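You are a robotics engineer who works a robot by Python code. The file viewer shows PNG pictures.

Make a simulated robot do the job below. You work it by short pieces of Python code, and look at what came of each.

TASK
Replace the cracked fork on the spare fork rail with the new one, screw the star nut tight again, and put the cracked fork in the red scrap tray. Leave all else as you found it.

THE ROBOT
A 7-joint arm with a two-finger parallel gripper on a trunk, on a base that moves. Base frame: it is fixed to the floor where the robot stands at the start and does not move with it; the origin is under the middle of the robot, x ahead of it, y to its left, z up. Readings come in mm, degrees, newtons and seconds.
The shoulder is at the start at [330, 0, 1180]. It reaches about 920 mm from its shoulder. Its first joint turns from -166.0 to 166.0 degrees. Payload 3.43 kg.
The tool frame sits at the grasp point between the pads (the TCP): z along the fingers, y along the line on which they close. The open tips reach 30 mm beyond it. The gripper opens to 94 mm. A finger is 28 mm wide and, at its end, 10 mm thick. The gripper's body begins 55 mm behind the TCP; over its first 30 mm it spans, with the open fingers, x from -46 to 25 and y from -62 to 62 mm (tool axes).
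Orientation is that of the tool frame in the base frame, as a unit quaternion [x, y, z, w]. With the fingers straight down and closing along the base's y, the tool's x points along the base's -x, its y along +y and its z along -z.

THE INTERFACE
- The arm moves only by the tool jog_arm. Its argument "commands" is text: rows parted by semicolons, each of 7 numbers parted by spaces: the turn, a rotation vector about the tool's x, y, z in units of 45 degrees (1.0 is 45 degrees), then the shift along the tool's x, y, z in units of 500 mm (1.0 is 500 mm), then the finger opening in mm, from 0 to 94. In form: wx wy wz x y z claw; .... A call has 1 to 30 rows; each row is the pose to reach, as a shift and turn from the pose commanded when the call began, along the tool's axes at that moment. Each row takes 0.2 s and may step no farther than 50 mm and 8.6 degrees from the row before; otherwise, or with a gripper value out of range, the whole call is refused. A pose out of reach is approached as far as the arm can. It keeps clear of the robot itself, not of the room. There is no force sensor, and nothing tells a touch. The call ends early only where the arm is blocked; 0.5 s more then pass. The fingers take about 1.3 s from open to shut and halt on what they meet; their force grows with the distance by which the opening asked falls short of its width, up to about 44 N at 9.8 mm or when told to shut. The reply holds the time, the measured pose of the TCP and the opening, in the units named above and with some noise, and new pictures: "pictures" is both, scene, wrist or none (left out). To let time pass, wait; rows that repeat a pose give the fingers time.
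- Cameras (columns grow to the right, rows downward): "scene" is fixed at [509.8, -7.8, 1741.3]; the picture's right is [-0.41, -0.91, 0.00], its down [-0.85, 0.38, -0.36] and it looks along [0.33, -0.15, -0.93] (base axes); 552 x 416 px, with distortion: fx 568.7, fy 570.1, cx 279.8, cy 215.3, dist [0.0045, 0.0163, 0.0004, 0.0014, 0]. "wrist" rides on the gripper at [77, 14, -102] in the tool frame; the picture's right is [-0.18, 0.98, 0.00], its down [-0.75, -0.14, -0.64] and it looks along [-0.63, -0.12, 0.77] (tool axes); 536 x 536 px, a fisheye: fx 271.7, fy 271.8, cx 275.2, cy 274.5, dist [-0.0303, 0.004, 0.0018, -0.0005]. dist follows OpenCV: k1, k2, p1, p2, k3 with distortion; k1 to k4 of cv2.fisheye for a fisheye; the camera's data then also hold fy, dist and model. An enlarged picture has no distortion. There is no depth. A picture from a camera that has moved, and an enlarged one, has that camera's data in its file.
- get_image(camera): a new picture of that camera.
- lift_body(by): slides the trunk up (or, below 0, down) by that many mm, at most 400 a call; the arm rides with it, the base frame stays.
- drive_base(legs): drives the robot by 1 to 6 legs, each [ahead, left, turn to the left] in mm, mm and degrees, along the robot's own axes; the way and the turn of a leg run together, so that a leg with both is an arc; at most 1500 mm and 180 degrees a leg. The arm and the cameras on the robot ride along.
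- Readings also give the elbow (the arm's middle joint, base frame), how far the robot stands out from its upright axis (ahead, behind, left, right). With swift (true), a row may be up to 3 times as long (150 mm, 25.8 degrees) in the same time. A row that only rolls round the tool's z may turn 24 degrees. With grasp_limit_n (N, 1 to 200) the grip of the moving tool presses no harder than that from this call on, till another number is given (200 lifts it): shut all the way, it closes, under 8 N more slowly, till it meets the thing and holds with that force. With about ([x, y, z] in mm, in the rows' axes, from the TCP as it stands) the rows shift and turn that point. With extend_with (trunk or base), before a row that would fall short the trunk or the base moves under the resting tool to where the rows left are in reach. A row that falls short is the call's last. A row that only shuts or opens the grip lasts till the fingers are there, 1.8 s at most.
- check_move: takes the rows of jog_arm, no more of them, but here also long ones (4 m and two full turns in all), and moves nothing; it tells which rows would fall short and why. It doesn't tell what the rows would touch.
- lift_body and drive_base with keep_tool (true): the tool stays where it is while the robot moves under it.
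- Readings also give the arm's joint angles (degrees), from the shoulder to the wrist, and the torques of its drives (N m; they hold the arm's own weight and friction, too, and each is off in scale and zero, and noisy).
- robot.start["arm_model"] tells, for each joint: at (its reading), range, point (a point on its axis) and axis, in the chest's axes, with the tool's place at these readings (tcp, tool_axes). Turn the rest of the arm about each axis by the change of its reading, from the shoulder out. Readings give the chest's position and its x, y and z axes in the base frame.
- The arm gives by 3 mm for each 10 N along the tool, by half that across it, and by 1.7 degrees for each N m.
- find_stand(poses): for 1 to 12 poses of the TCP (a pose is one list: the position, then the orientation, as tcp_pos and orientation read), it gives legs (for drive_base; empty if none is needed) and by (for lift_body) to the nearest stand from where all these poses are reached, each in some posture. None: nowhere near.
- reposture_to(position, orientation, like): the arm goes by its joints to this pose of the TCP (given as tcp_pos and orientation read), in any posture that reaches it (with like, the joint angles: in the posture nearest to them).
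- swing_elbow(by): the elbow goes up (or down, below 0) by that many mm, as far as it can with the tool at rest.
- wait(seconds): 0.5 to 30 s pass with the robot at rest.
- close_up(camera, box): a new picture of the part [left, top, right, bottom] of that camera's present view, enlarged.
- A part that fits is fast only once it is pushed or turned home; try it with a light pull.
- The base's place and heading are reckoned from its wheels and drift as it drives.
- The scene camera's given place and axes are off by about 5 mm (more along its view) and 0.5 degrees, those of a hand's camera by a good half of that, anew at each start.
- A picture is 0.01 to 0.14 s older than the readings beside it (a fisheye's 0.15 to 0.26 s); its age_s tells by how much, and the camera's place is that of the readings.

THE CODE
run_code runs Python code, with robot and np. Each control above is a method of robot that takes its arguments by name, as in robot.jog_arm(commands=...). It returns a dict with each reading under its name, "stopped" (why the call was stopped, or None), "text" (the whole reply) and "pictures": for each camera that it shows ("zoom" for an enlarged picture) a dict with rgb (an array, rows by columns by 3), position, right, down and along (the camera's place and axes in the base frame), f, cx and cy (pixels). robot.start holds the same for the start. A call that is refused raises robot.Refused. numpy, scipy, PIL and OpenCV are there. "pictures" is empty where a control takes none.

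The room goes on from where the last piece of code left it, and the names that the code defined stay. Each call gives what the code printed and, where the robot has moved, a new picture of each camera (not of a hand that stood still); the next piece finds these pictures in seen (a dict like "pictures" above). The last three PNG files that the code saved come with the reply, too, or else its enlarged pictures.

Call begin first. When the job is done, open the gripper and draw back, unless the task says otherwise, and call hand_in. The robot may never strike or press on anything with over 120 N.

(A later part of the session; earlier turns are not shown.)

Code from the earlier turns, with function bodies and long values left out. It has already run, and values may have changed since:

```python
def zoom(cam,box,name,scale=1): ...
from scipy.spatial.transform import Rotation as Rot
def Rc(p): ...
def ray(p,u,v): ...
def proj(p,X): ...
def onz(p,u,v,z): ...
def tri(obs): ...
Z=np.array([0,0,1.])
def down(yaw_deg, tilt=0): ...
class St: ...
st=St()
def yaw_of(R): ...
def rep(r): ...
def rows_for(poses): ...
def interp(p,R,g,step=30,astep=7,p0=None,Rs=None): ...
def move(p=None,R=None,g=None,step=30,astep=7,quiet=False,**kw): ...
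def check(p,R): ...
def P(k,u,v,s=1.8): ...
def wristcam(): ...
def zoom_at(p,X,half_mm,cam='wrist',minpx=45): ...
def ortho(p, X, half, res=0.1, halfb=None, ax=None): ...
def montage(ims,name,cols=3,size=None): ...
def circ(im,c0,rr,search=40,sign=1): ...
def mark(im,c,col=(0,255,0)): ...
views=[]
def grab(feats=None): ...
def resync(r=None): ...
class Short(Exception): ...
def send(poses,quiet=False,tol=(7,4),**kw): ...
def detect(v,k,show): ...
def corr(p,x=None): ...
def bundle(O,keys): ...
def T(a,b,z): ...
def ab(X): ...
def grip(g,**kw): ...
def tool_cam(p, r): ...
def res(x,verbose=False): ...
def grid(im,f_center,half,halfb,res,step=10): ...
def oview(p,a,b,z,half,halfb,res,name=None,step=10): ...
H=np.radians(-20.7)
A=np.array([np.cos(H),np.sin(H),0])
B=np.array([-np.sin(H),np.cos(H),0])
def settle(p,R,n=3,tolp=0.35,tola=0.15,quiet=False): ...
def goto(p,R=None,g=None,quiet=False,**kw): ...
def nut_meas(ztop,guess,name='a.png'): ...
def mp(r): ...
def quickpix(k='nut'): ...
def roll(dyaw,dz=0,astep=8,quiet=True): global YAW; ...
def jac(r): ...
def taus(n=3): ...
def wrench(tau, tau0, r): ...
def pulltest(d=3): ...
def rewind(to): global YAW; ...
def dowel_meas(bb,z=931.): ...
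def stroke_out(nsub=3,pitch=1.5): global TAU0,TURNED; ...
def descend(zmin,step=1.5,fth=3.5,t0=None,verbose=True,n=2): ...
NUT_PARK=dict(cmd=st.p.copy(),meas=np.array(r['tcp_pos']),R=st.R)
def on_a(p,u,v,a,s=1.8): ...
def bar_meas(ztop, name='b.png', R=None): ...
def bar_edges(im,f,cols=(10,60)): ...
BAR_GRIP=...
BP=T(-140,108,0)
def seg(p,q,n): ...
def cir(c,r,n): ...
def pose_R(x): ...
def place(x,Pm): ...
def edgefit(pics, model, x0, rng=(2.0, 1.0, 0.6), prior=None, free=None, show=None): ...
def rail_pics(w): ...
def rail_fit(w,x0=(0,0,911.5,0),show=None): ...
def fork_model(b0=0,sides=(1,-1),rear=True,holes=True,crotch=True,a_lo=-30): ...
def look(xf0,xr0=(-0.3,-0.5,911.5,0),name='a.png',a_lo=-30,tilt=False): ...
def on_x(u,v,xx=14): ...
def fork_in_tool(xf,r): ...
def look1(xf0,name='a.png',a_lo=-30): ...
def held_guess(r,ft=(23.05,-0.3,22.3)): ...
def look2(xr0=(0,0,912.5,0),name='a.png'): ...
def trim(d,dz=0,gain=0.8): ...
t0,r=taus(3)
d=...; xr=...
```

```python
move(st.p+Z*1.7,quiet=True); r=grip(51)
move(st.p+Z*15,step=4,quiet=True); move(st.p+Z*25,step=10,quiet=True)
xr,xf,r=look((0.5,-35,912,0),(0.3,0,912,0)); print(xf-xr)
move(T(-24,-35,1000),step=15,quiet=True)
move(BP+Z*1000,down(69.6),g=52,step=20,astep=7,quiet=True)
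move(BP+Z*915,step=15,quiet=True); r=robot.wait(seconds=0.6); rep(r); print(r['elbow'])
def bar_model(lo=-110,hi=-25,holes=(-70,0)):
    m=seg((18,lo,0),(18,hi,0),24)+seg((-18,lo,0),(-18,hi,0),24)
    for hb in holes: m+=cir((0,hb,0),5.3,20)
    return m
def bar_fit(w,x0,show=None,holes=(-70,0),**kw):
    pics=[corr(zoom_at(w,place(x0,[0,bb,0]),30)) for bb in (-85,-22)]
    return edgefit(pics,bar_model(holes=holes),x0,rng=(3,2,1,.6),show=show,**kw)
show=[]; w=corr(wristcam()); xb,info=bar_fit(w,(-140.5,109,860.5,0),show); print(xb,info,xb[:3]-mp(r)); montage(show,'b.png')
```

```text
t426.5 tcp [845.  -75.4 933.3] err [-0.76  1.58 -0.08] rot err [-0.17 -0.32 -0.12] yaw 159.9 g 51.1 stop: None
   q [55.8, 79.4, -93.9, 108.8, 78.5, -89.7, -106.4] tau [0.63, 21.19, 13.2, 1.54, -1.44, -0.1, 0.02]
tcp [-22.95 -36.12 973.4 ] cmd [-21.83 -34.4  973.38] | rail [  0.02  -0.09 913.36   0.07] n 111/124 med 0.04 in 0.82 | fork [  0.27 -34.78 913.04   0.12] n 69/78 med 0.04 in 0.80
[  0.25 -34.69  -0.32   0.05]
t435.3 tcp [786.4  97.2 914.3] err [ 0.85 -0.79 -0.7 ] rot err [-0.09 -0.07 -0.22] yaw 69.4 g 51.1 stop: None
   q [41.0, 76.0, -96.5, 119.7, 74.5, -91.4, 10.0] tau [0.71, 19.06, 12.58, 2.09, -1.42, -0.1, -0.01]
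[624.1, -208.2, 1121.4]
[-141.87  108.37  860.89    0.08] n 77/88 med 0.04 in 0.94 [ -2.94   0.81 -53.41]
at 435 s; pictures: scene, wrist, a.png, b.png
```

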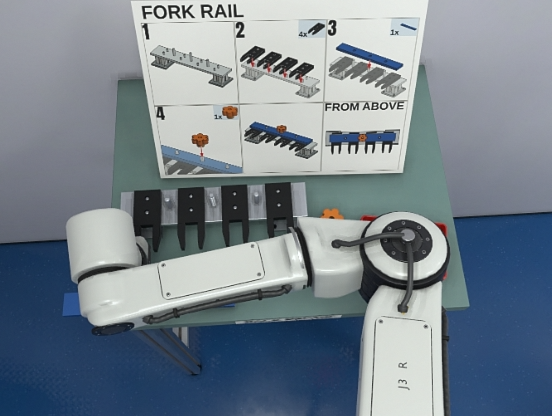

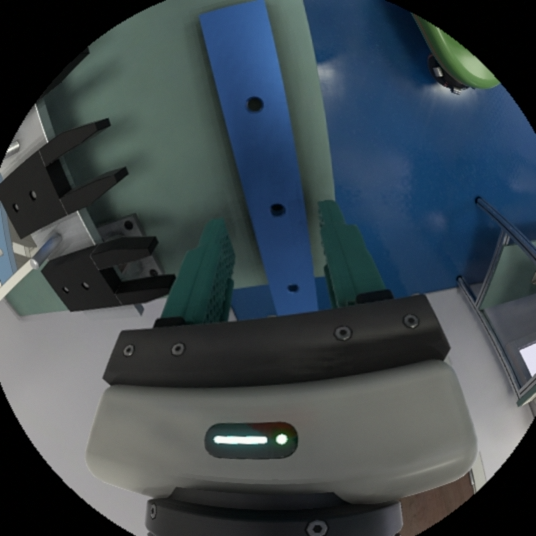

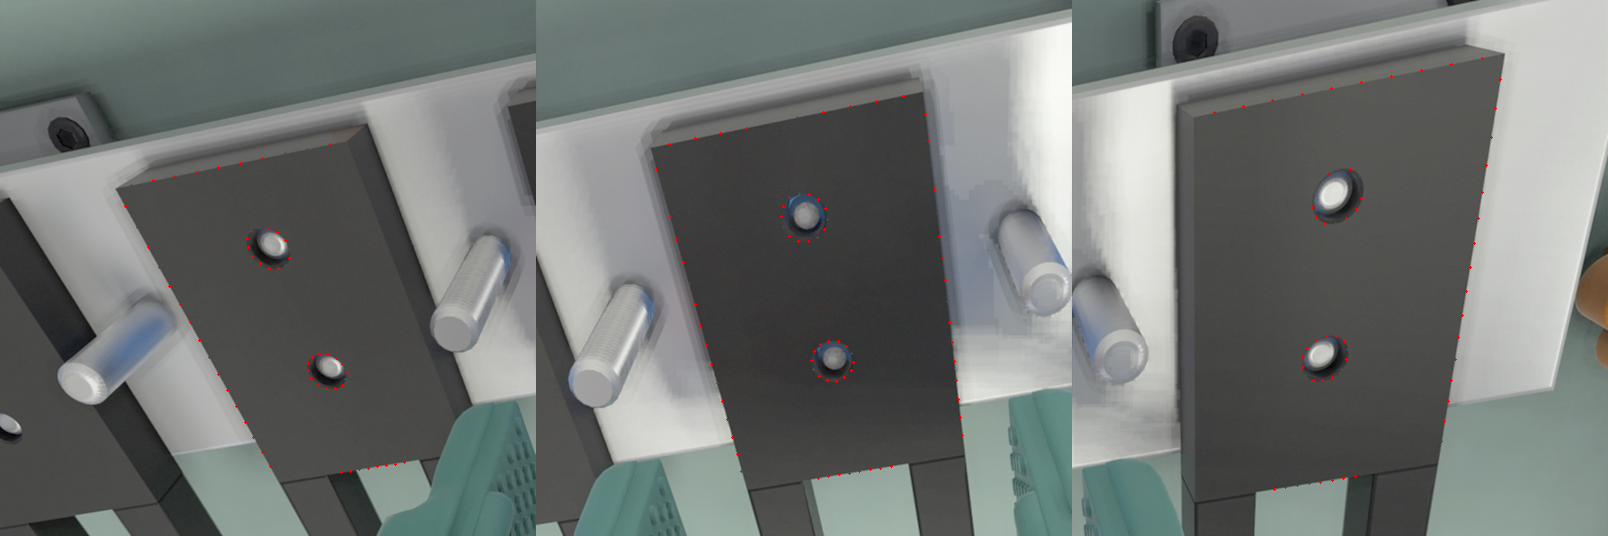

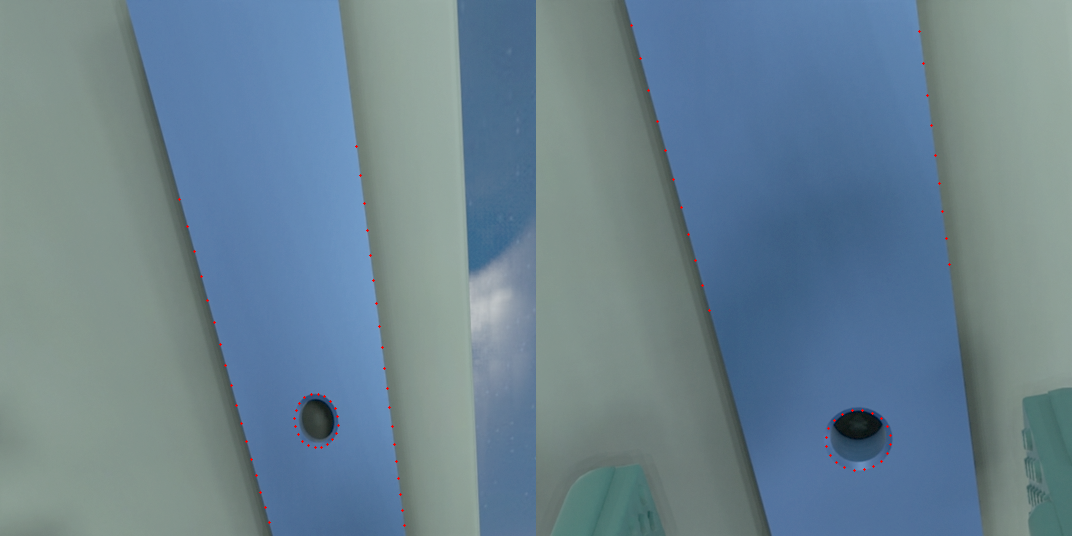

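```python
ms=np.array([v['R'].inv().apply(v['w']['position']-v['p']) for v in views]); print(ms.mean(0),ms.std(0))
Rm=Rot.from_matrix([v['R'].as_matrix().T@Rc(v['w']) for v in views]); RM=Rm.mean(); print(np.degrees((Rm*RM.inv()).magnitude()))
PM=np.median(ms,0); print(PM)
def tcp_pic(wraw):
    Rt=Rot.from_matrix(Rc(wraw))*RM.inv(); return np.array(wraw['position'])-Rt.apply(PM),Rt
def lookbar(x0,name='b.png'):
    r=robot.wait(seconds=0.6); st.last=r; wr=wristcam(); w=corr(wr); show=[]
    xb,info=bar_fit(w,x0,show,holes=(-70,)); montage(show,name); p,Rt=tcp_pic(wr)
    rel=xb[:3]-ab(p); print('tcp',mp(r),'pic',ab(p),'bar',xb,info,'rel',rel,'yaw rel %.2f'%(xb[3]-(yaw_of(Rt)-69.3))); return xb,rel,r
xb,rel,r=lookbar(xb)
move(st.p+A*rel[0]*0.7+B*rel[1]*0.7-Z*20,step=6,quiet=True); t0,r=taus(2); xb,rel,r=lookbar(xb)
move(st.p+A*rel[0]*0.6+B*rel[1]*0.6+Z*(rel[2]+23.0),step=3,quiet=True); t,r=taus(2); print(wrench(t,t0,r)); xb,rel,r=lookbar(xb)
```

```text
[  77.33   14.46 -102.23] [0.85 1.09 1.06]
[0.11 0.08 0.14 0.18 0.22 0.19 0.22 0.05 0.07 0.06 0.11 0.07 0.15 0.12 0.12 0.15]
[  77.52   14.72 -102.52]
tcp [-138.8  107.5  914.4] pic [-139.42  108.06  915.23] bar [-141.86  109.39  860.62    0.06] n 55/68 med 0.02 in 0.93 rel [ -2.44   1.33 -54.62] yaw rel 0.07
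tcp [-140.86  107.58  896.3 ] pic [-139.72  108.85  896.44] bar [-140.58  108.7   861.13    0.07] n 55/68 med 0.02 in 0.93 rel [ -0.86  -0.15 -35.31] yaw rel 0.08
[ 0.91  1.04 -0.18 -0.16  0.16 -0.02]
tcp [-140.36  109.37  882.  ] pic [-140.98  109.36  883.21] bar [-140.35  108.8   861.08   -0.05] n 54/68 med 0.03 in 0.93 rel [  0.64  -0.56 -22.12] yaw rel -0.01
at 442 s; pictures: scene, wrist, b.png
```

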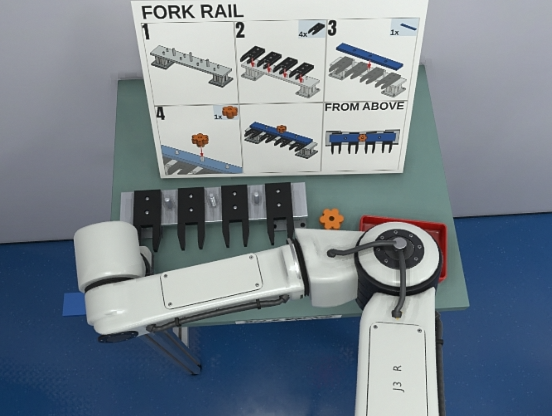

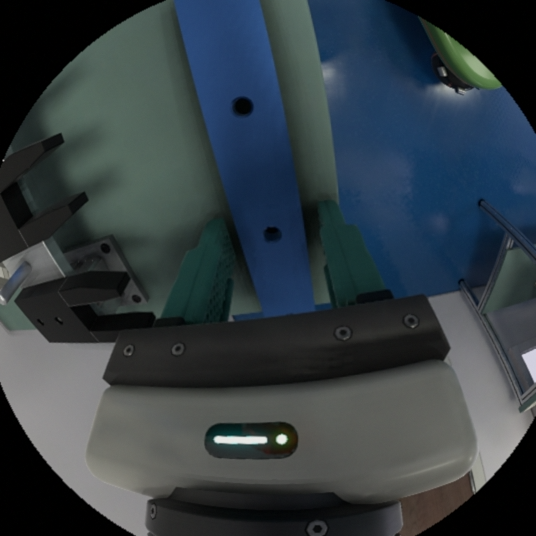

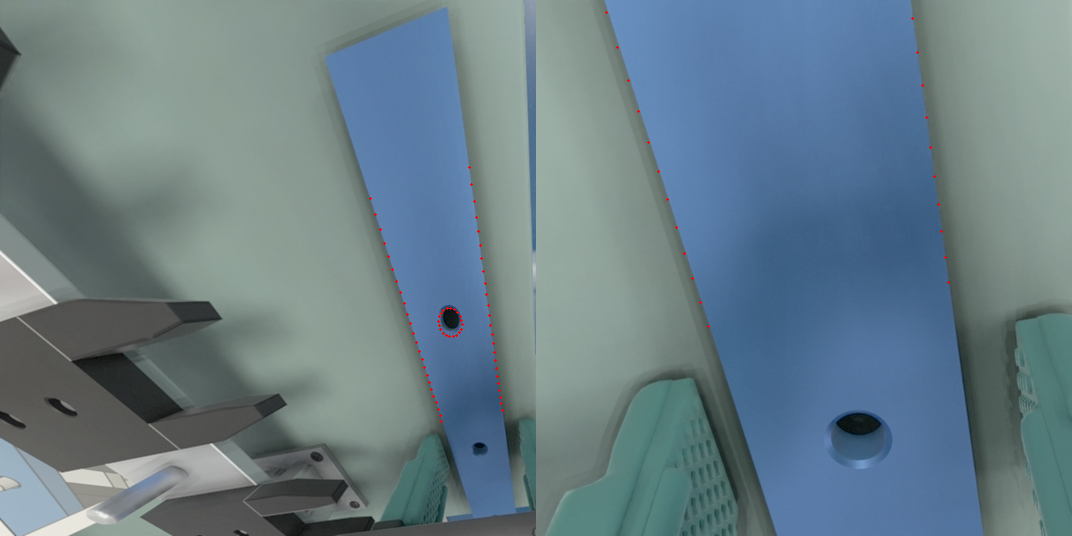

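```python
r=grip(0)
move(st.p+Z*20,step=5,quiet=True); move(BP+Z*1000,step=15,quiet=True)
move(T(0,0,1000),down(69.6),step=15,quiet=True); move(T(0.5,0,976),step=8,quiet=True)
def rail2_model():
    m=[]
    m+=seg((-34,-42,0),(-34,-28,0),8)+seg((-34,-112,0),(-34,-98,0),8)
    m+=seg((-27,-14,0),(-52,-14,0),10)+seg((-27,-126,0),(-52,-126,0),10)
    m+=seg((-37,-45,0),(-52,-45,0),8)+seg((-37,-95,0),(-52,-95,0),8)
    m+=seg((-76,-52,0),(-76,-49,0),3)+seg((-76,-21,0),(-76,-18,0),3)+seg((-76,-91,0),(-76,-88,0),3)
    return m
def bar_fit(w,x0,show=None,holes=(-70,),**kw):
    pics=[corr(zoom_at(w,place(x0,[0,bb,0]),22)) for bb in (-72,-25)]
    return edgefit(pics,bar_model(lo=-98,hi=-22,holes=holes),x0,rng=(3,2,1,.6),show=show,**kw)
# check on the old picture with the bar seated
zz=corr(BAR_GRIP['z']); show=[]
x1,i1=edgefit([zz],rail2_model(),(0,-0.7,911.5,0),rng=(3,2,1,.6),show=show); x2,i2=edgefit([zz],bar_model(lo=-98,hi=-22,holes=(-70,)),(0,-0.7,921.5,0),rng=(3,2,1,.6),show=show)
print('old seated',x1,i1,x2,i2,x2-x1)
def look3(xr0=(0,0,912.3,0),name='a.png'):
    r=robot.wait(seconds=0.6); st.last=r; wr=wristcam(); w=corr(wr); p,Rt=tcp_pic(wr); show=[]
    xb,i2=bar_fit(w,np.r_[ab(p)+[0,-0.5,-22.1],yaw_of(Rt)-69.3],show)
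    pics=[corr(zoom_at(w,T(-52,bb,912),26)) for bb in(-35,-105)]
    xr,i1=edgefit(pics,rail2_model(),xr0,rng=(3,2,1,.6),show=show)
    montage(show,name,cols=2)
    d=xb-xr-np.array([0,0,10,0]); print('tcp',mp(r),'cmd',ab(st.p),'rail',xr,i1,'bar',xb,i2,'\n   bar - seat',d); return d,xr,xb,r
montage(show,'b.png')
d,xr,xb,r=look3()
```

```text
t443.4 tcp [785.5  99.7 881.7] err [ 1.73  0.14 -0.99] rot err [-0.09 -0.07 -0.38] yaw 69.2 g 35.9 stop: None
   q [40.8, 73.2, -99.8, 118.1, 70.4, -89.6, 9.6] tau [0.29, 18.47, 12.36, 2.17, -1.39, -0.03, -0.03]
old seated [  0.05  -1.15 911.62  -0.03] n 43/61 med 0.06 in 0.70 [ -0.27  -1.29 923.11  -0.02] n 67/68 med 0.05 in 0.85 [-0.32 -0.14 11.49  0.01]
tcp [  0.54  -0.41 977.1 ] cmd [  0.5  -0.  976. ] rail [  2.29  -0.58 911.91  -0.06] n 58/61 med 0.06 in 0.83 bar [  2.21  -2.46 953.16  -0.12] n 67/68 med 0.04 in 1.00 
   bar - seat [-0.08 -1.89 31.25 -0.06]
at 451 s; pictures: scene, wrist, b.png, a.png
```

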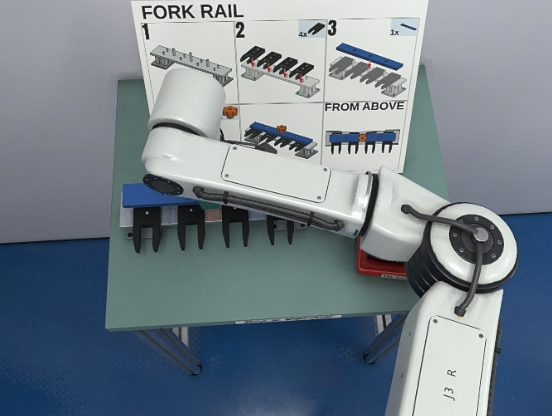

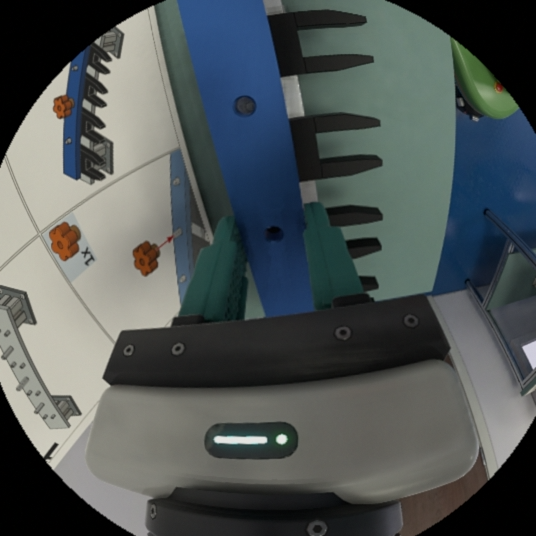

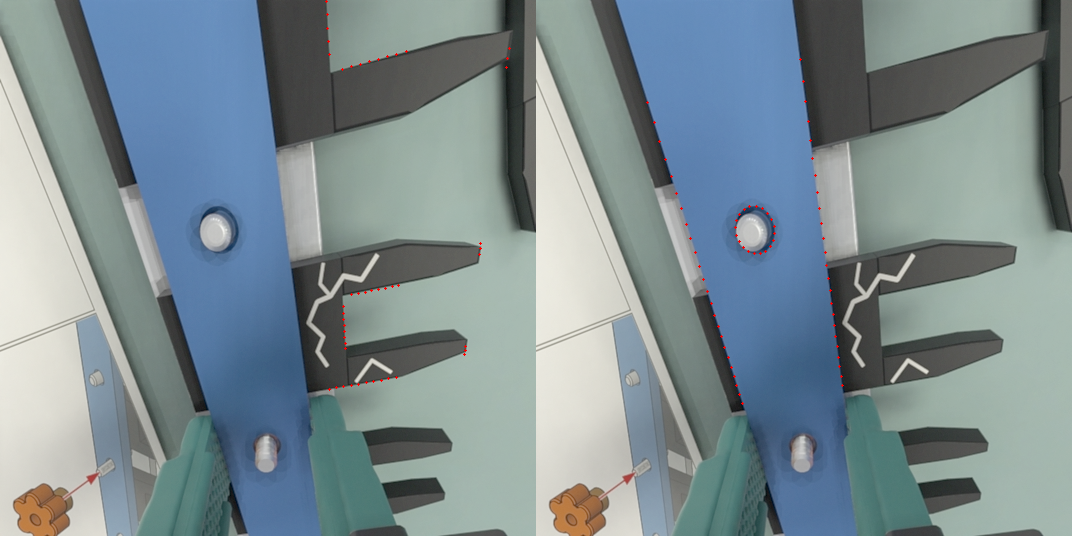

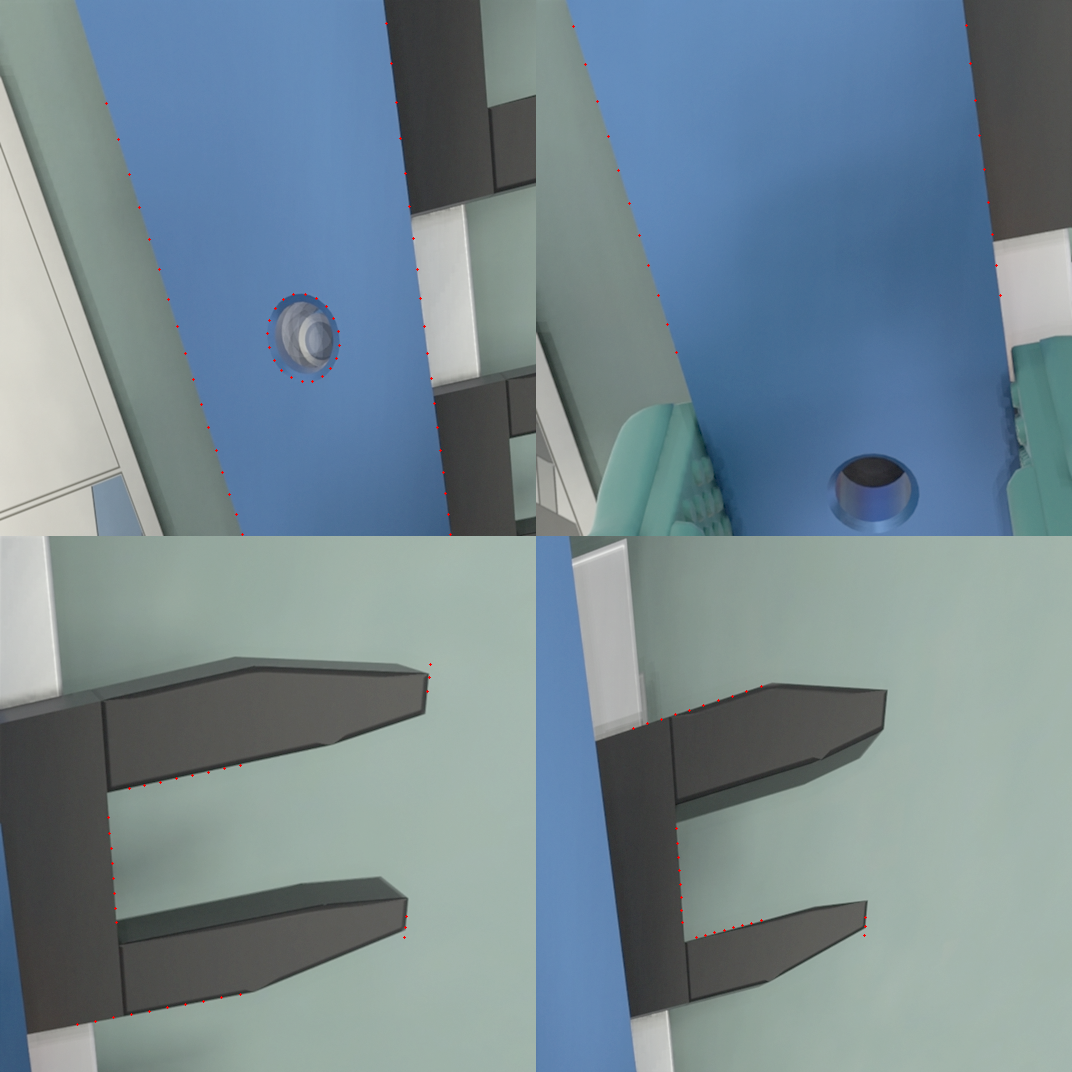

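```python
trim(d,dz=-(d[2]-27.5)); d,xr,xb,r=look3(xr)
for i in range(5):
    if np.hypot(d[0],d[1])<0.55 and abs(d[3])<0.2: break
    trim(d,dz=-(d[2]-27)*0.5,gain=0.6); d,xr,xb,r=look3(xr)
t0,r=taus(3)
for i in range(18):
    g=0.4 if d[2]>15 else 0.0
    trim(d,dz=-2.0,gain=g); t,r=taus(1); W=wrench(t,t0,r); d,xr,xb,r=look3(xr); print('   W',W)
    if W[2]>7: break
```

```text
tcp [  0.32  -0.39 971.6 ] cmd [  0.56   1.51 972.25] rail [ -0.04   0.3  914.34  -0.02] n 58/61 med 0.06 in 0.79 bar [  0.61  -0.48 951.08  -0.15] n 67/68 med 0.03 in 1.00 
   bar - seat [ 0.65 -0.79 26.74 -0.12]
tcp [  0.32  -0.39 971.6 ] cmd [  0.17   1.98 972.38] rail [ -0.05   0.31 914.22  -0.05] n 58/61 med 0.06 in 0.81 bar [  0.62  -0.49 951.09  -0.14] n 67/68 med 0.03 in 1.00 
   bar - seat [ 0.66 -0.8  26.86 -0.1 ]
tcp [  0.43   2.43 972.3 ] cmd [ -0.22   2.46 972.45] rail [  0.12   0.14 912.63  -0.13] n 58/61 med 0.06 in 0.79 bar [  0.12   0.6  950.33  -0.17] n 67/68 med 0.03 in 0.99 
   bar - seat [-0.01  0.46 27.7  -0.04]
tcp [ -0.96   1.59 971.2 ] cmd [ -0.22   2.28 970.45] rail [  0.94  -0.09 912.44  -0.2 ] n 58/61 med 0.06 in 0.84 bar [  0.19  -0.32 948.62  -0.23] n 68/68 med 0.04 in 0.99 
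   bar - seat [-0.75 -0.23 26.18 -0.03]
   W [-0.44 -0.51  0.32  0.13 -0.05  0.02]
tcp [  0.65   1.56 968.3 ] cmd [  0.08   2.37 968.45] rail [  1.     0.62 912.93  -0.08] n 58/61 med 0.06 in 0.81 bar [  0.6    0.41 946.75  -0.19] n 67/68 med 0.05 in 0.97 
   bar - seat [-0.4  -0.22 23.82 -0.11]
   W [-0.55 -0.42 -0.24  0.12 -0.14 -0.01]
tcp [ -0.68   0.84 967.2 ] cmd [  0.24   2.45 966.45] rail [  0.45  -0.04 912.83  -0.17] n 58/61 med 0.05 in 0.81 bar [  0.47  -0.24 944.87  -0.3 ] n 66/68 med 0.06 in 0.97 
   bar - seat [ 0.02 -0.2  22.04 -0.13]
   W [ 0.23 -0.29 -0.11  0.06  0.06  0.  ]
tcp [ -0.52   0.15 964.8 ] cmd [  0.23   2.53 964.45] rail [  0.34  -0.36 912.6   -0.05] n 57/61 med 0.05 in 0.79 bar [ -0.2   -0.56 943.5    0.26] n 67/68 med 0.06 in 0.79 
   bar - seat [-0.54 -0.2  20.89  0.31]
   W [-0.36 -0.82  0.32  0.18 -0.08  0.  ]
tcp [ -1.1    1.96 963.6 ] cmd [  0.45   2.61 962.45] rail [ -0.03  -0.43 913.12  -0.13] n 57/61 med 0.06 in 0.84 bar [ -0.05   0.4  941.96   0.21] n 67/68 med 0.07 in 0.93 
   bar - seat [-0.01  0.83 18.84  0.33]
   W [-0.56 -0.61  0.43  0.03 -0.12  0.01]
tcp [  0.21   0.75 963.1 ] cmd [  0.45   2.28 960.45] rail [  0.04   0.21 911.74  -0.05] n 57/61 med 0.06 in 0.77 bar [  0.47   1.73 940.03  -0.19] n 58/68 med 0.06 in 0.74 
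   bar - seat [ 0.43  1.52 18.3  -0.14]
   W [ 0.34 -0.04  0.08 -0.01  0.03 -0.03]
tcp [ -1.42   1.09 958.7 ] cmd [  0.28   1.67 958.45] rail [ -0.2   -0.61 912.59  -0.07] n 57/61 med 0.07 in 0.86 bar [ -0.39   2.67 936.51  -0.03] n 57/68 med 0.06 in 0.89 
   bar - seat [-0.19  3.28 13.91  0.04]
   W [-1.64  0.43 -0.11  0.4  -0.05  0.08]
tcp [ -0.27   0.89 957.5 ] cmd [  0.28   1.67 956.45] rail [ -0.39  -0.24 912.78  -0.02] n 57/61 med 0.05 in 0.77 bar [ -0.76   2.42 934.8   -0.18] n 56/68 med 0.06 in 0.95 
   bar - seat [-0.37  2.66 12.02 -0.15]
   W [ 1.81  0.28 -0.07  0.05  0.05  0.07]
tcp [ -0.26   0.57 955.1 ] cmd [  0.28   1.67 954.45] rail [ -0.36   0.11 912.67  -0.17] n 57/61 med 0.06 in 0.86 bar [ -1.27   2.82 933.51   0.02] n 54/68 med 0.06 in 0.96 
   bar - seat [-0.91  2.71 10.84  0.19]
   W [ 2.84 -0.35  0.41 -0.07 -0.15  0.19]
tcp [ -1.06   1.01 952.8 ] cmd [  0.28   1.67 952.45] rail [ -0.78  -1.22 912.2   -0.  ] n 57/61 med 0.06 in 0.81 bar [ -1.61   1.15 930.72   0.14] n 56/68 med 0.06 in 0.89 
   bar - seat [-0.83  2.37  8.51  0.15]
   W [ 4.88 -0.15  1.73 -0.09 -0.13  0.17]
tcp [ -1.24   2.33 951.1 ] cmd [  0.28   1.67 950.45] rail [ -0.29  -0.32 911.57  -0.06] n 57/61 med 0.05 in 0.74 bar [ -1.17  -0.34 928.19   0.1 ] n 68/68 med 0.03 in 1.00 
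   bar - seat [-0.88 -0.02  6.62  0.15]
   W [ 4.66  0.22  0.96 -0.14 -0.32  0.2 ]
tcp [ -0.01  -0.08 948.7 ] cmd [  0.28   1.67 948.45] rail [  0.37  -1.01 913.1   -0.11] n 57/61 med 0.05 in 0.81 bar [ -0.48  -0.31 927.74   0.06] n 63/68 med 0.06 in 0.83 
   bar - seat [-0.85  0.7   4.65  0.17]
   W [ 5.77  1.38  1.47 -0.09 -0.16  0.15]
tcp [ -0.72   0.39 946.  ] cmd [  0.28   1.67 946.45] rail [  0.16  -1.77 913.23  -0.11] n 57/61 med 0.05 in 0.86 bar [ -0.74  -2.06 925.22   0.08] n 68/68 med 0.03 in 0.96 
   bar - seat [-0.89 -0.29  1.99  0.19]
   W [ 4.59  0.35  1.89 -0.14 -0.15  0.2 ]
tcp [ -1.22   1.7  946.6 ] cmd [  0.28   1.67 944.45] rail [  1.46   0.83 913.2   -0.13] n 49/61 med 0.06 in 0.78 bar [  0.66   0.39 924.3    0.03] n 67/68 med 0.03 in 0.94 
   bar - seat [-0.8  -0.44  1.09  0.17]
   W [ 5.1   1.82  2.09  0.06 -0.16  0.16]
tcp [ -0.92  -0.22 944.6 ] cmd [  0.28   1.67 942.45] rail [ -0.85  -0.41 912.33  -0.12] n 57/61 med 0.05 in 0.86 bar [ -1.58  -0.73 922.42  -0.04] n 67/68 med 0.03 in 0.94 
   bar - seat [-0.72 -0.32  0.09  0.08]
   W [ 0.73 -0.35  5.06  0.01 -0.07  0.11]
tcp [ -0.92  -0.22 944.6 ] cmd [  0.28   1.67 940.45] rail [ -0.82  -0.42 912.34  -0.12] n 57/61 med 0.04 in 0.86 bar [ -1.54  -0.73 922.44  -0.05] n 67/68 med 0.03 in 0.94 
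   bar - seat [-0.73 -0.31  0.1   0.08]
   W [ 2.17 -1.59 11.79 -0.38  0.07  0.17]
at 482 s; pictures: scene, wrist, a.png
```

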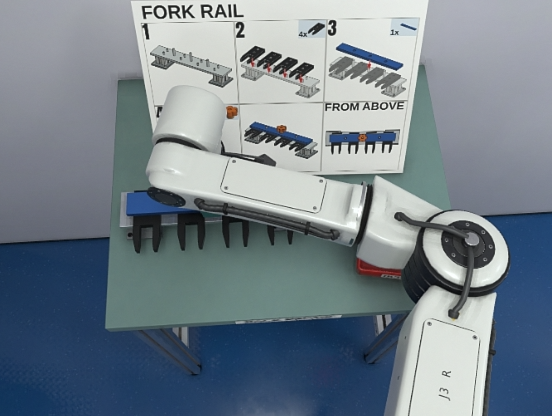

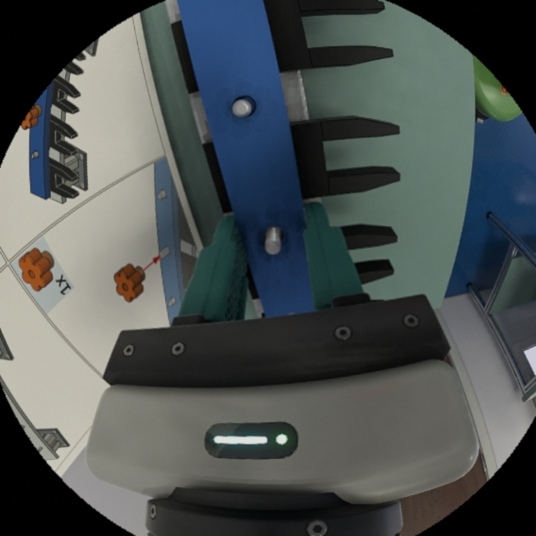

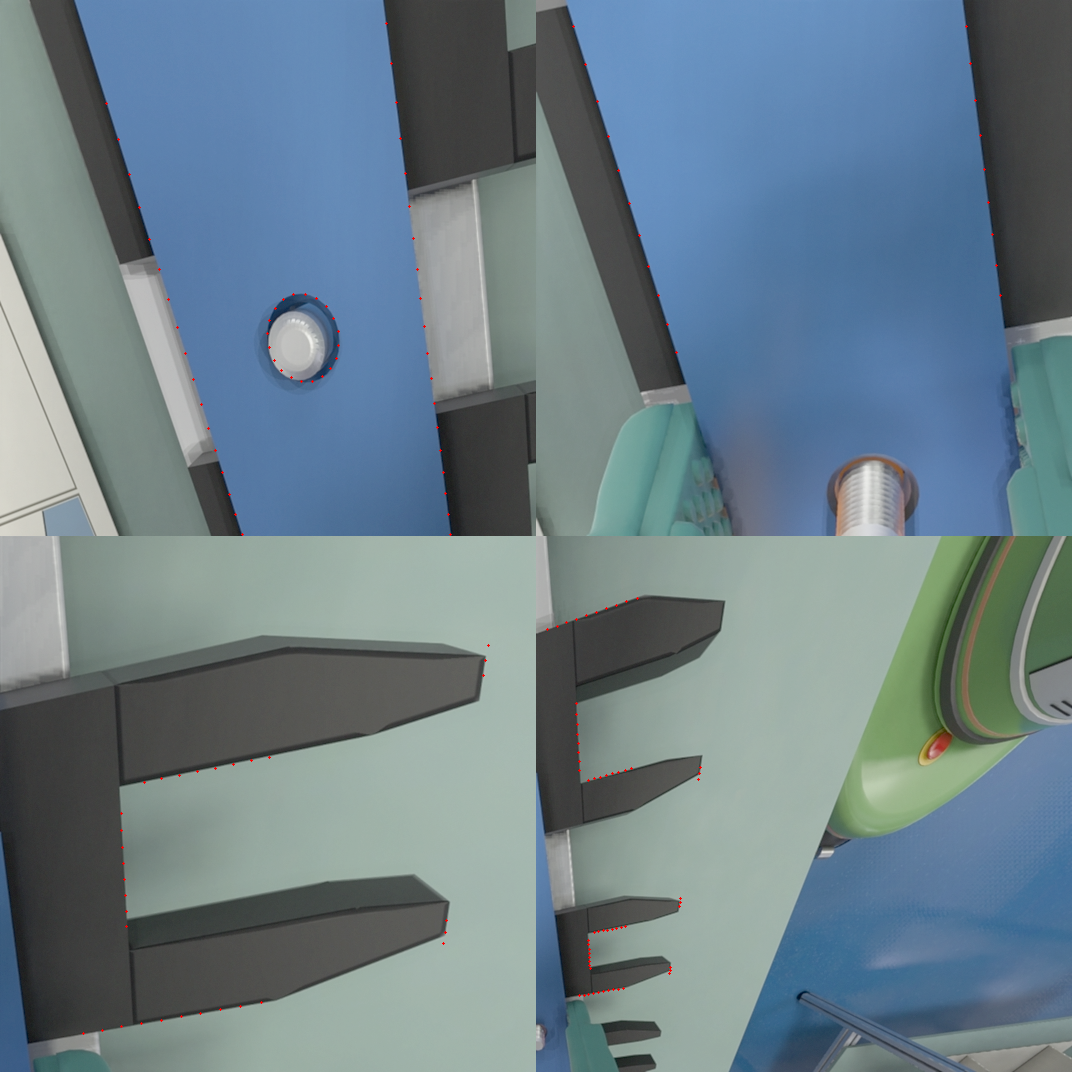

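```python
move(st.p+Z*3.8,quiet=True); r=grip(52)
move(st.p+Z*15,step=4,quiet=True); move(T(0,0,1000),step=12,quiet=True)
r=robot.wait(seconds=0.6); z=corr(zoom('wrist',[200,60,370,300],'a.png',1.6))
pk=NUT_PARK['meas']
move([pk[0],pk[1],1000],down(69.3),g=60,step=20,quiet=True); move([pk[0],pk[1],925],step=12,quiet=True)
def looknut(ztop,guess,name='b.png'):
    r=robot.wait(seconds=0.6); st.last=r
    C,ph,I=nut_meas(ztop,guess,name); p,Rt=tcp_pic(wristcam()); rel=Rt.inv().apply(C-p)
    dy=((ph-30)-(yaw_of(Rt)-np.degrees(H)+90)+30)%60-30
    print('  tcp',mp(r),'nut in tool',rel,'yaw to flats %.1f'%dy); return C,rel,dy,r
C,rel,dy,r=looknut(876,pk)
```

```text
t483.9 tcp [876.1 -52.5 944.9] err [-3.09 -1.44  0.65] rot err [-0.03 -0.16 -0.16] yaw 69.5 g 51.6 stop: None
   q [49.2, 79.8, -90.4, 102.3, 79.6, -91.7, -16.6] tau [0.7, 22.33, 12.98, 1.45, -1.42, -0.12, 0.01]
nut centre [ 785.67 -222.37  876.  ] ab [ -26.65 -191.64  876.  ] hole r 4.40 lobe phase from A 29.7 rc,rl [13.23  6.08] cost 2.30
  tcp [ -31.19 -191.14  925.9 ] nut in tool [ 0.02 -2.87 49.41] yaw to flats 0.0
at 492 s; pictures: scene, wrist, a.png, b.png
```

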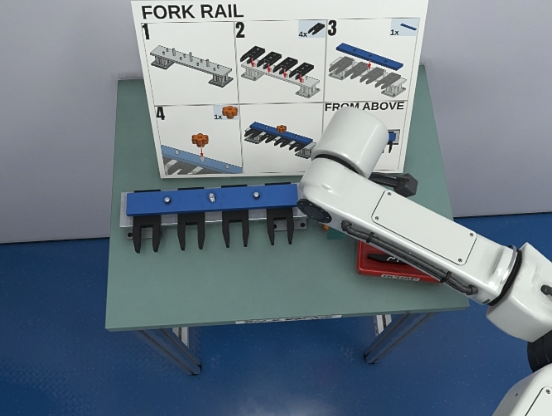

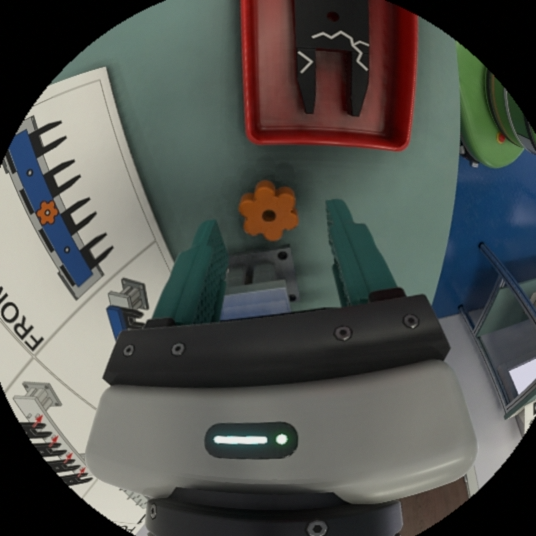

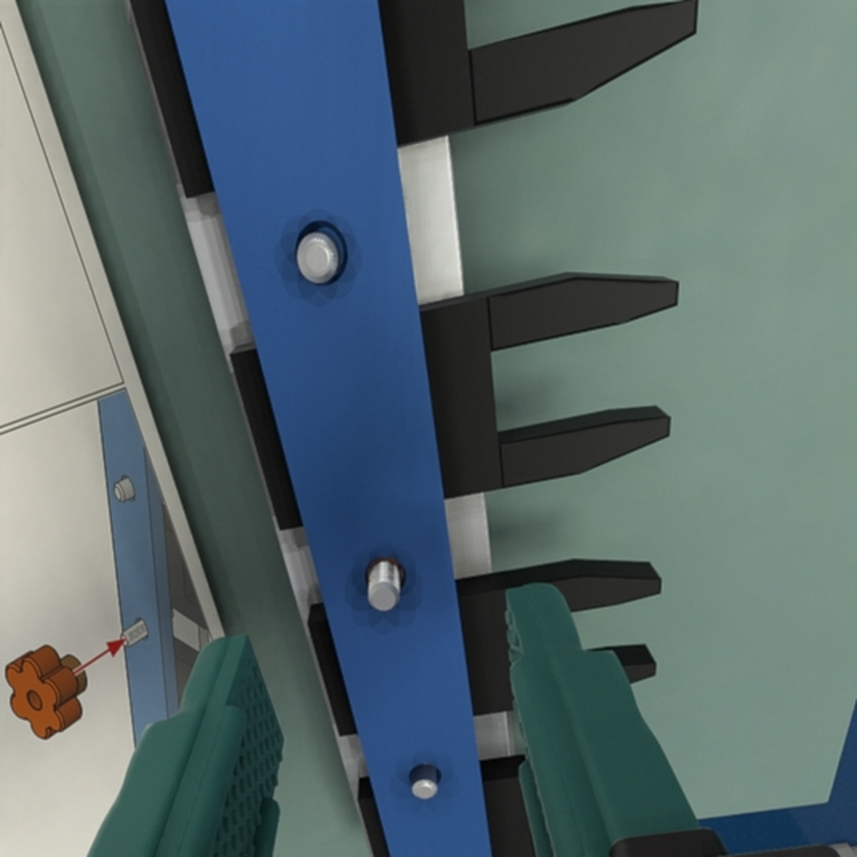

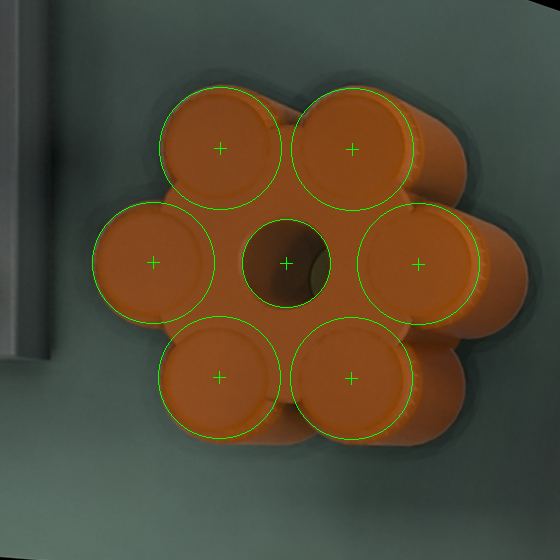

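```python
move(st.p+st.R.apply([rel[0]*.8,rel[1]*.8,rel[2]-24]),step=8,quiet=True); C,rel,dy,r=looknut(876.2,C)
move(st.p+st.R.apply([rel[0]*.7,rel[1]*.7,rel[2]-12.5]),step=4,quiet=True); C,rel,dy,r=looknut(876.2,C)
for i in range(3):
    if abs(rel[0])<0.5 and abs(rel[1])<1: break
    move(st.p+st.R.apply([rel[0]*.6,rel[1]*.6,0]),quiet=True); C,rel,dy,r=looknut(876.2,C)
r=grip(0); C,rel,dy,r=looknut(876.2,C)
move(st.p+Z*15,step=5,quiet=True); r=robot.wait(seconds=0.6)
zz=zoom('wrist',[200,170,360,330],'a.png',1.6)
```

```text
nut centre [ 786.61 -222.14  876.2 ] ab [ -25.85 -191.09  876.2 ] hole r 4.40 lobe phase from A 29.6 rc,rl [13.28  5.99] cost 2.20
  tcp [ -26.42 -191.58  900.7 ] nut in tool [ 0.71  0.92 25.05] yaw to flats 0.0
nut centre [ 786.02 -222.56  876.2 ] ab [ -26.25 -191.69  876.2 ] hole r 4.38 lobe phase from A 29.8 rc,rl [13.31  5.9 ] cost 2.35
  tcp [ -28.22 -192.48  887.3 ] nut in tool [-0.78 -1.03 11.04] yaw to flats 0.1
nut centre [ 786.1  -221.79  876.2 ] ab [ -26.45 -190.94  876.2 ] hole r 4.38 lobe phase from A 29.8 rc,rl [13.31  5.91] cost 2.39
  tcp [ -28.51 -191.73  887.8 ] nut in tool [ 0.24 -0.61 11.38] yaw to flats 0.1
t498.5 tcp [ 784.3 -222.1  888. ] err [-2.21 -0.06  0.96] rot err [ 0.   0.  -0.4] yaw 68.9 g 35.1 stop: None
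   q [74.8, 75.1, -96.9, 110.0, 73.5, -88.6, -32.7] tau [0.45, 19.89, 12.43, 2.38, -1.47, -0.05, -0.03]
nut centre [ 785.42 -221.51  876.2 ] ab [ -27.19 -190.92  876.2 ] hole r 4.40 lobe phase from A 29.6 rc,rl [13.15  5.95] cost 2.52
  tcp [ -28.03 -191.87  888.  ] nut in tool [ 0.1   0.61 11.65] yaw to flats -0.1
at 501 s; pictures: scene, wrist, b.png, a.png
```

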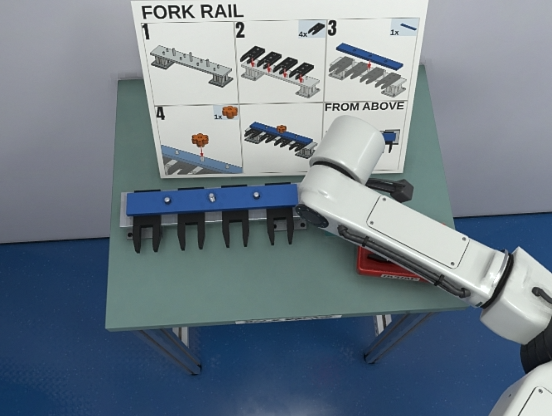

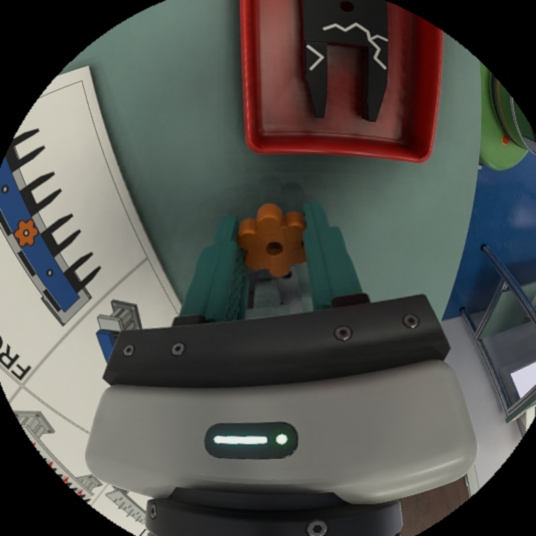

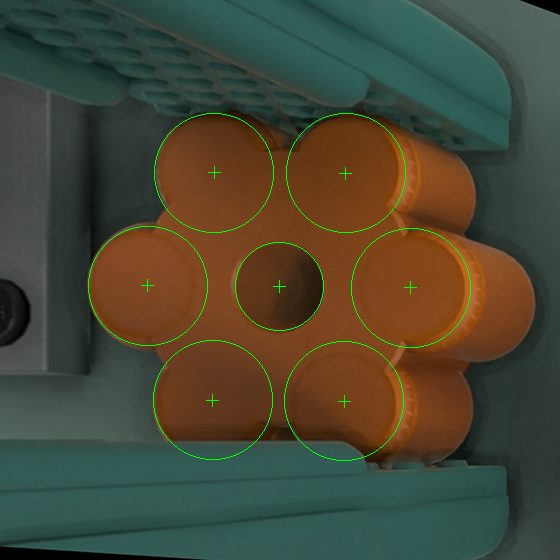

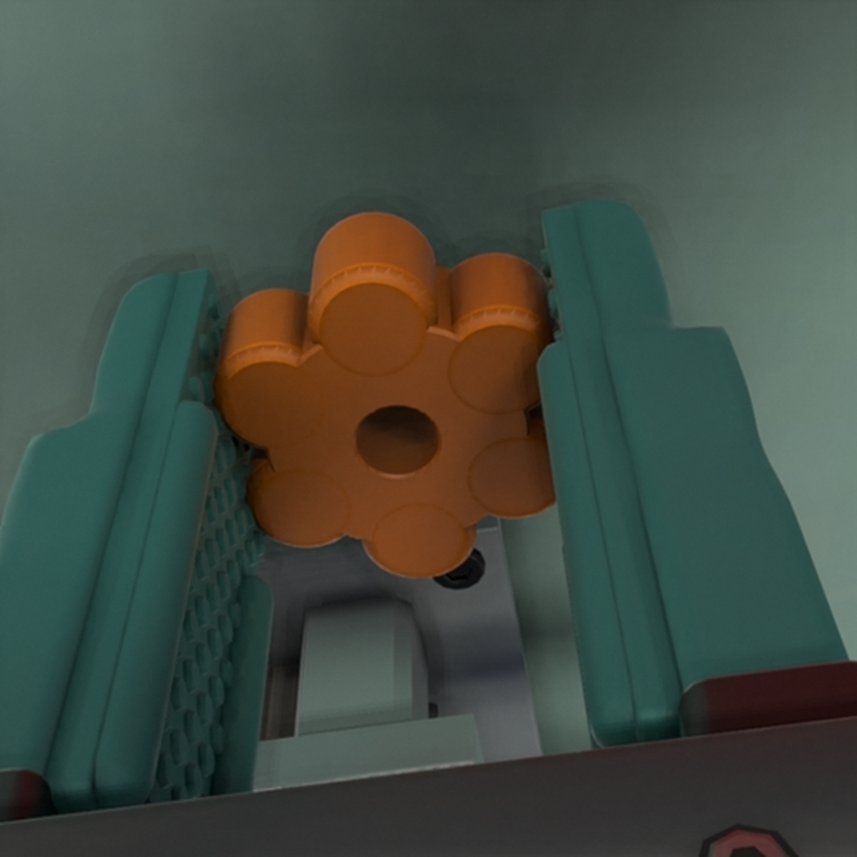

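```python
NIT=np.array([0.1,0.6,11.65])
move([st.p[0],st.p[1],1015],step=15,quiet=True); move(T(1,0,1015),down(69.6),step=15,quiet=True)
def look4(xr0=(0,0,912.3,0),name='a.png',stud=False):
    r=robot.wait(seconds=0.6); st.last=r; wr=wristcam(); w=corr(wr); p,Rt=tcp_pic(wr); show=[]
    pics=[corr(zoom_at(w,T(-52,bb,912),24)) for bb in(-35,-105)]
    xr,i1=edgefit(pics,rail2_model(),xr0,rng=(3,2,1,.6),show=show)
    hub=ab(p+Rt.apply(NIT+[0,0,25.5]))
    d=np.r_[hub-xr[:3]-np.array([STUD[0],STUD[1],10]),0]
    if stud:
        for bb,zz_,rr in((0,24,(27,34)),(-70,16.5,(19,27))):
            X=place(xr,[0,bb,zz_]); z=corr(zoom_at(w,X,14)); im,f=ortho(z,X,10); c,s=circ(im,(100,100),rr,search=24,sign=0)
            print('  pin',bb,ab(f(c[0],c[1]))-ab(X),c[2],s); show.append(mark(im,c).resize((536,536)))
    montage(show,name,cols=2)
    print('tcp',mp(r),'cmd',ab(st.p),'rail',xr,i1,'| hub - seat',d[:3]); return d,xr,r
STUD=np.array([-0.45,-0.3])
d,xr,r=look4(stud=True)
```

```text
pin 0 [-0.18 -0.7   0.  ] 34.6 4.578120795746652
  pin -70 [ 0.35 -0.98  0.  ] 29.700000000000003 4.4338920043734
tcp [  -1.19   -0.64 1013.9 ] cmd [   1.   -0. 1015.] rail [  0.89   0.09 912.65  -0.24] n 58/61 med 0.05 in 0.86 | hub - seat [ 0.25 -0.41 54.7 ]
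at 507 s; pictures: scene, wrist, a.png
```

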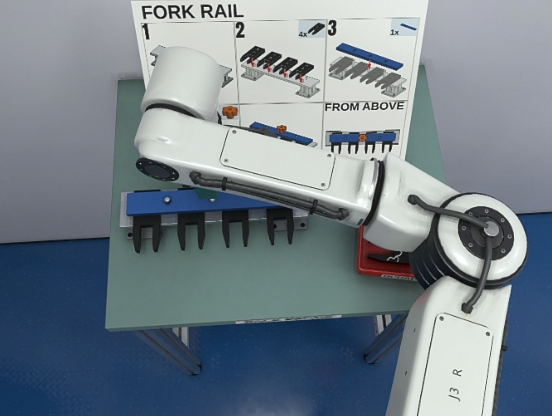

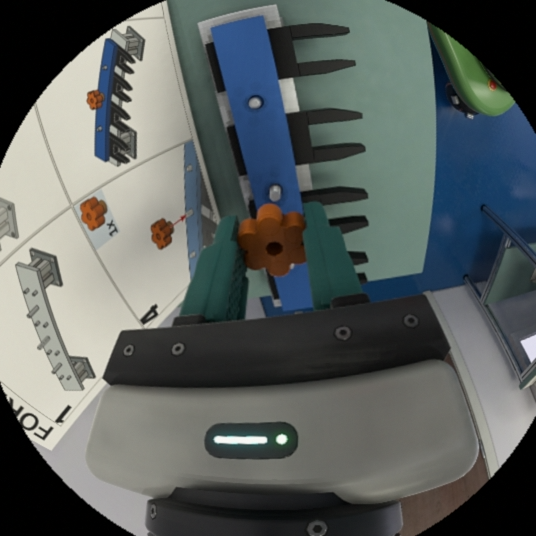

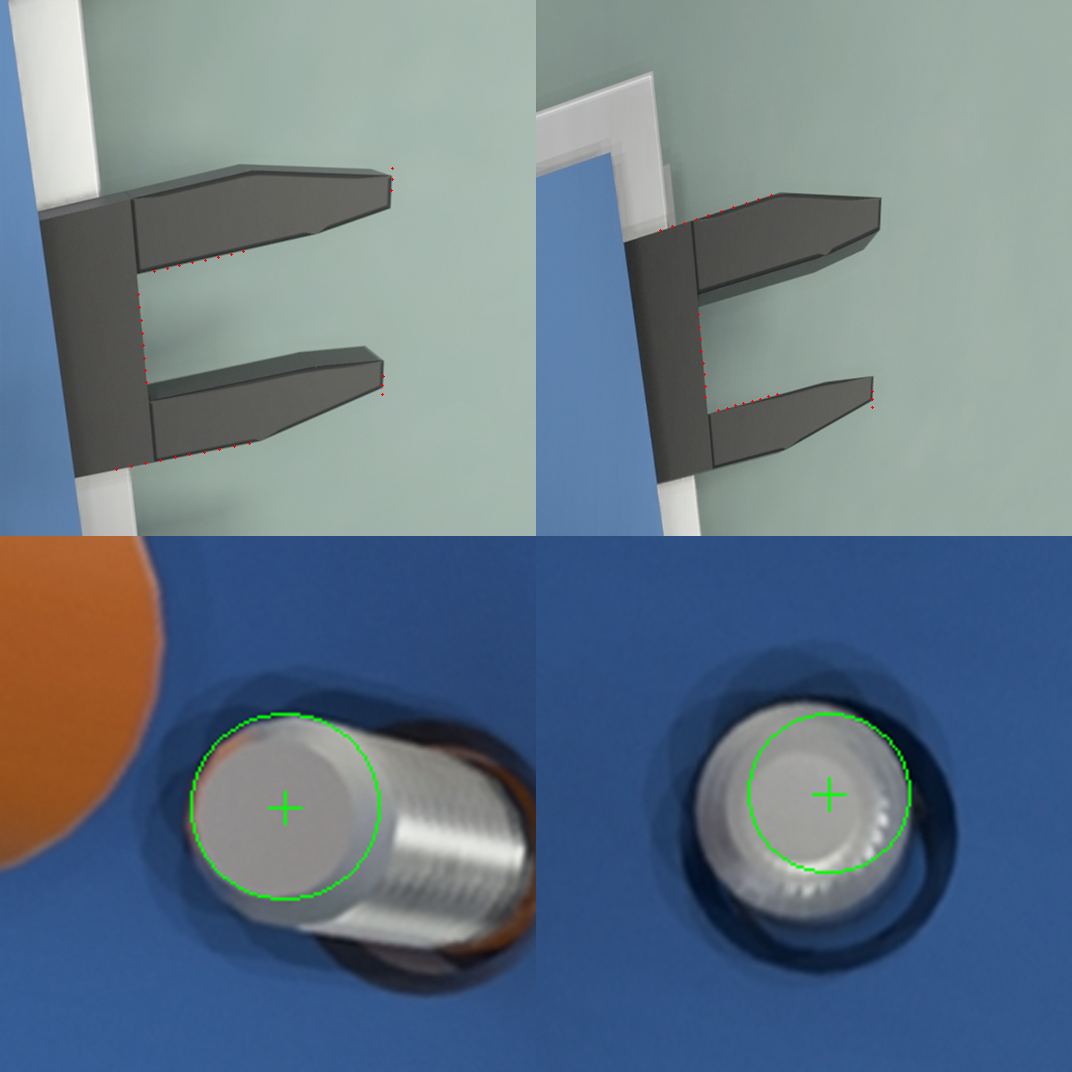

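```python
move(st.p-Z*(d[2]-22),step=8,quiet=True); d,xr,r=look4(xr)
trim(d,dz=-(d[2]-17)); d,xr,r=look4(xr)
for i in range(5):
    if np.hypot(d[0],d[1])<0.5: break
    trim(d,dz=-(d[2]-16.5)*0.5,gain=0.6); d,xr,r=look4(xr)
t0,r=taus(3)
for i in range(10):
    g=0.4 if d[2]>12.5 else 0.0
    trim(d,dz=-1.8,gain=g); t,r=taus(1); W=wrench(t,t0,r); d,xr,r=look4(xr); print('   W',W)
    if W[2]>5: break
```

```text
tcp [  1.03  -0.01 981.9 ] cmd [  1.   -0.  982.3] rail [  0.57   0.49 912.68  -0.27] n 58/61 med 0.07 in 0.84 | hub - seat [ 0.34  0.09 22.56]
tcp [ -0.69  -0.55 976.6 ] cmd [  0.73  -0.07 976.74] rail [ -1.03  -1.05 911.98  -0.12] n 58/61 med 0.06 in 0.81 | hub - seat [-0.25  0.3  17.23]
tcp [ -0.9   -0.85 974.9 ] cmd [  0.83  -0.19 974.94] rail [  0.61  -0.21 913.93  -0.3 ] n 38/61 med 0.03 in 0.74 | hub - seat [-0.28  1.15 13.48]
   W [ 1.15  0.2   0.15 -0.05  0.28 -0.02]
tcp [  0.14  -2.17 974.1 ] cmd [  0.94  -0.65 973.14] rail [ -1.59   0.11 912.51  -0.15] n 58/61 med 0.06 in 0.81 | hub - seat [ 0.18 -0.65 14.11]
   W [-0.28 -0.23 -0.45  0.02 -0.13 -0.01]
tcp [ -0.26  -1.68 972.2 ] cmd [  0.87  -0.39 971.34] rail [ -0.62  -0.07 912.53  -0.08] n 58/61 med 0.05 in 0.78 | hub - seat [ 0.55 -0.55 12.36]
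   W [-0.11  0.05 -0.26 -0.01 -0.04 -0.04]
tcp [  0.23  -1.28 969.  ] cmd [  0.87  -0.39 969.54] rail [ -0.05  -0.38 912.79  -0.19] n 58/61 med 0.07 in 0.78 | hub - seat [-0.18 -0.63  9.82]
   W [ 0.91  1.82  0.84  0.18 -0.03 -0.02]
tcp [ -0.23  -0.92 968.6 ] cmd [  0.87  -0.39 967.74] rail [  0.16  -0.77 913.52  -0.16] n 58/61 med 0.07 in 0.78 | hub - seat [-0.55 -0.32  9.34]
   W [ 1.02  0.49  0.93  0.23 -0.43 -0.01]
tcp [ -1.39  -0.39 967.  ] cmd [  0.87  -0.39 965.94] rail [  0.23   0.65 913.49  -0.17] n 58/61 med 0.06 in 0.76 | hub - seat [-0.11  0.4   7.26]
   W [ 1.42 -0.55 -0.73 -0.18  0.12  0.01]
tcp [ -0.55  -0.07 964.5 ] cmd [  0.87  -0.39 964.14] rail [ -0.91   0.62 912.55  -0.09] n 58/61 med 0.06 in 0.78 | hub - seat [0.09 0.05 5.28]
   W [ 0.22 -1.01 -1.2  -0.23 -0.02 -0.04]
tcp [ -0.51  -0.17 964.5 ] cmd [  0.87  -0.39 962.34] rail [ -0.82   0.61 912.43  -0.1 ] n 58/61 med 0.06 in 0.79 | hub - seat [0.07 0.07 5.31]
   W [ 0.22  0.33  5.92 -0.05  0.32 -0.05]
at 524 s; pictures: scene, wrist, a.png
```

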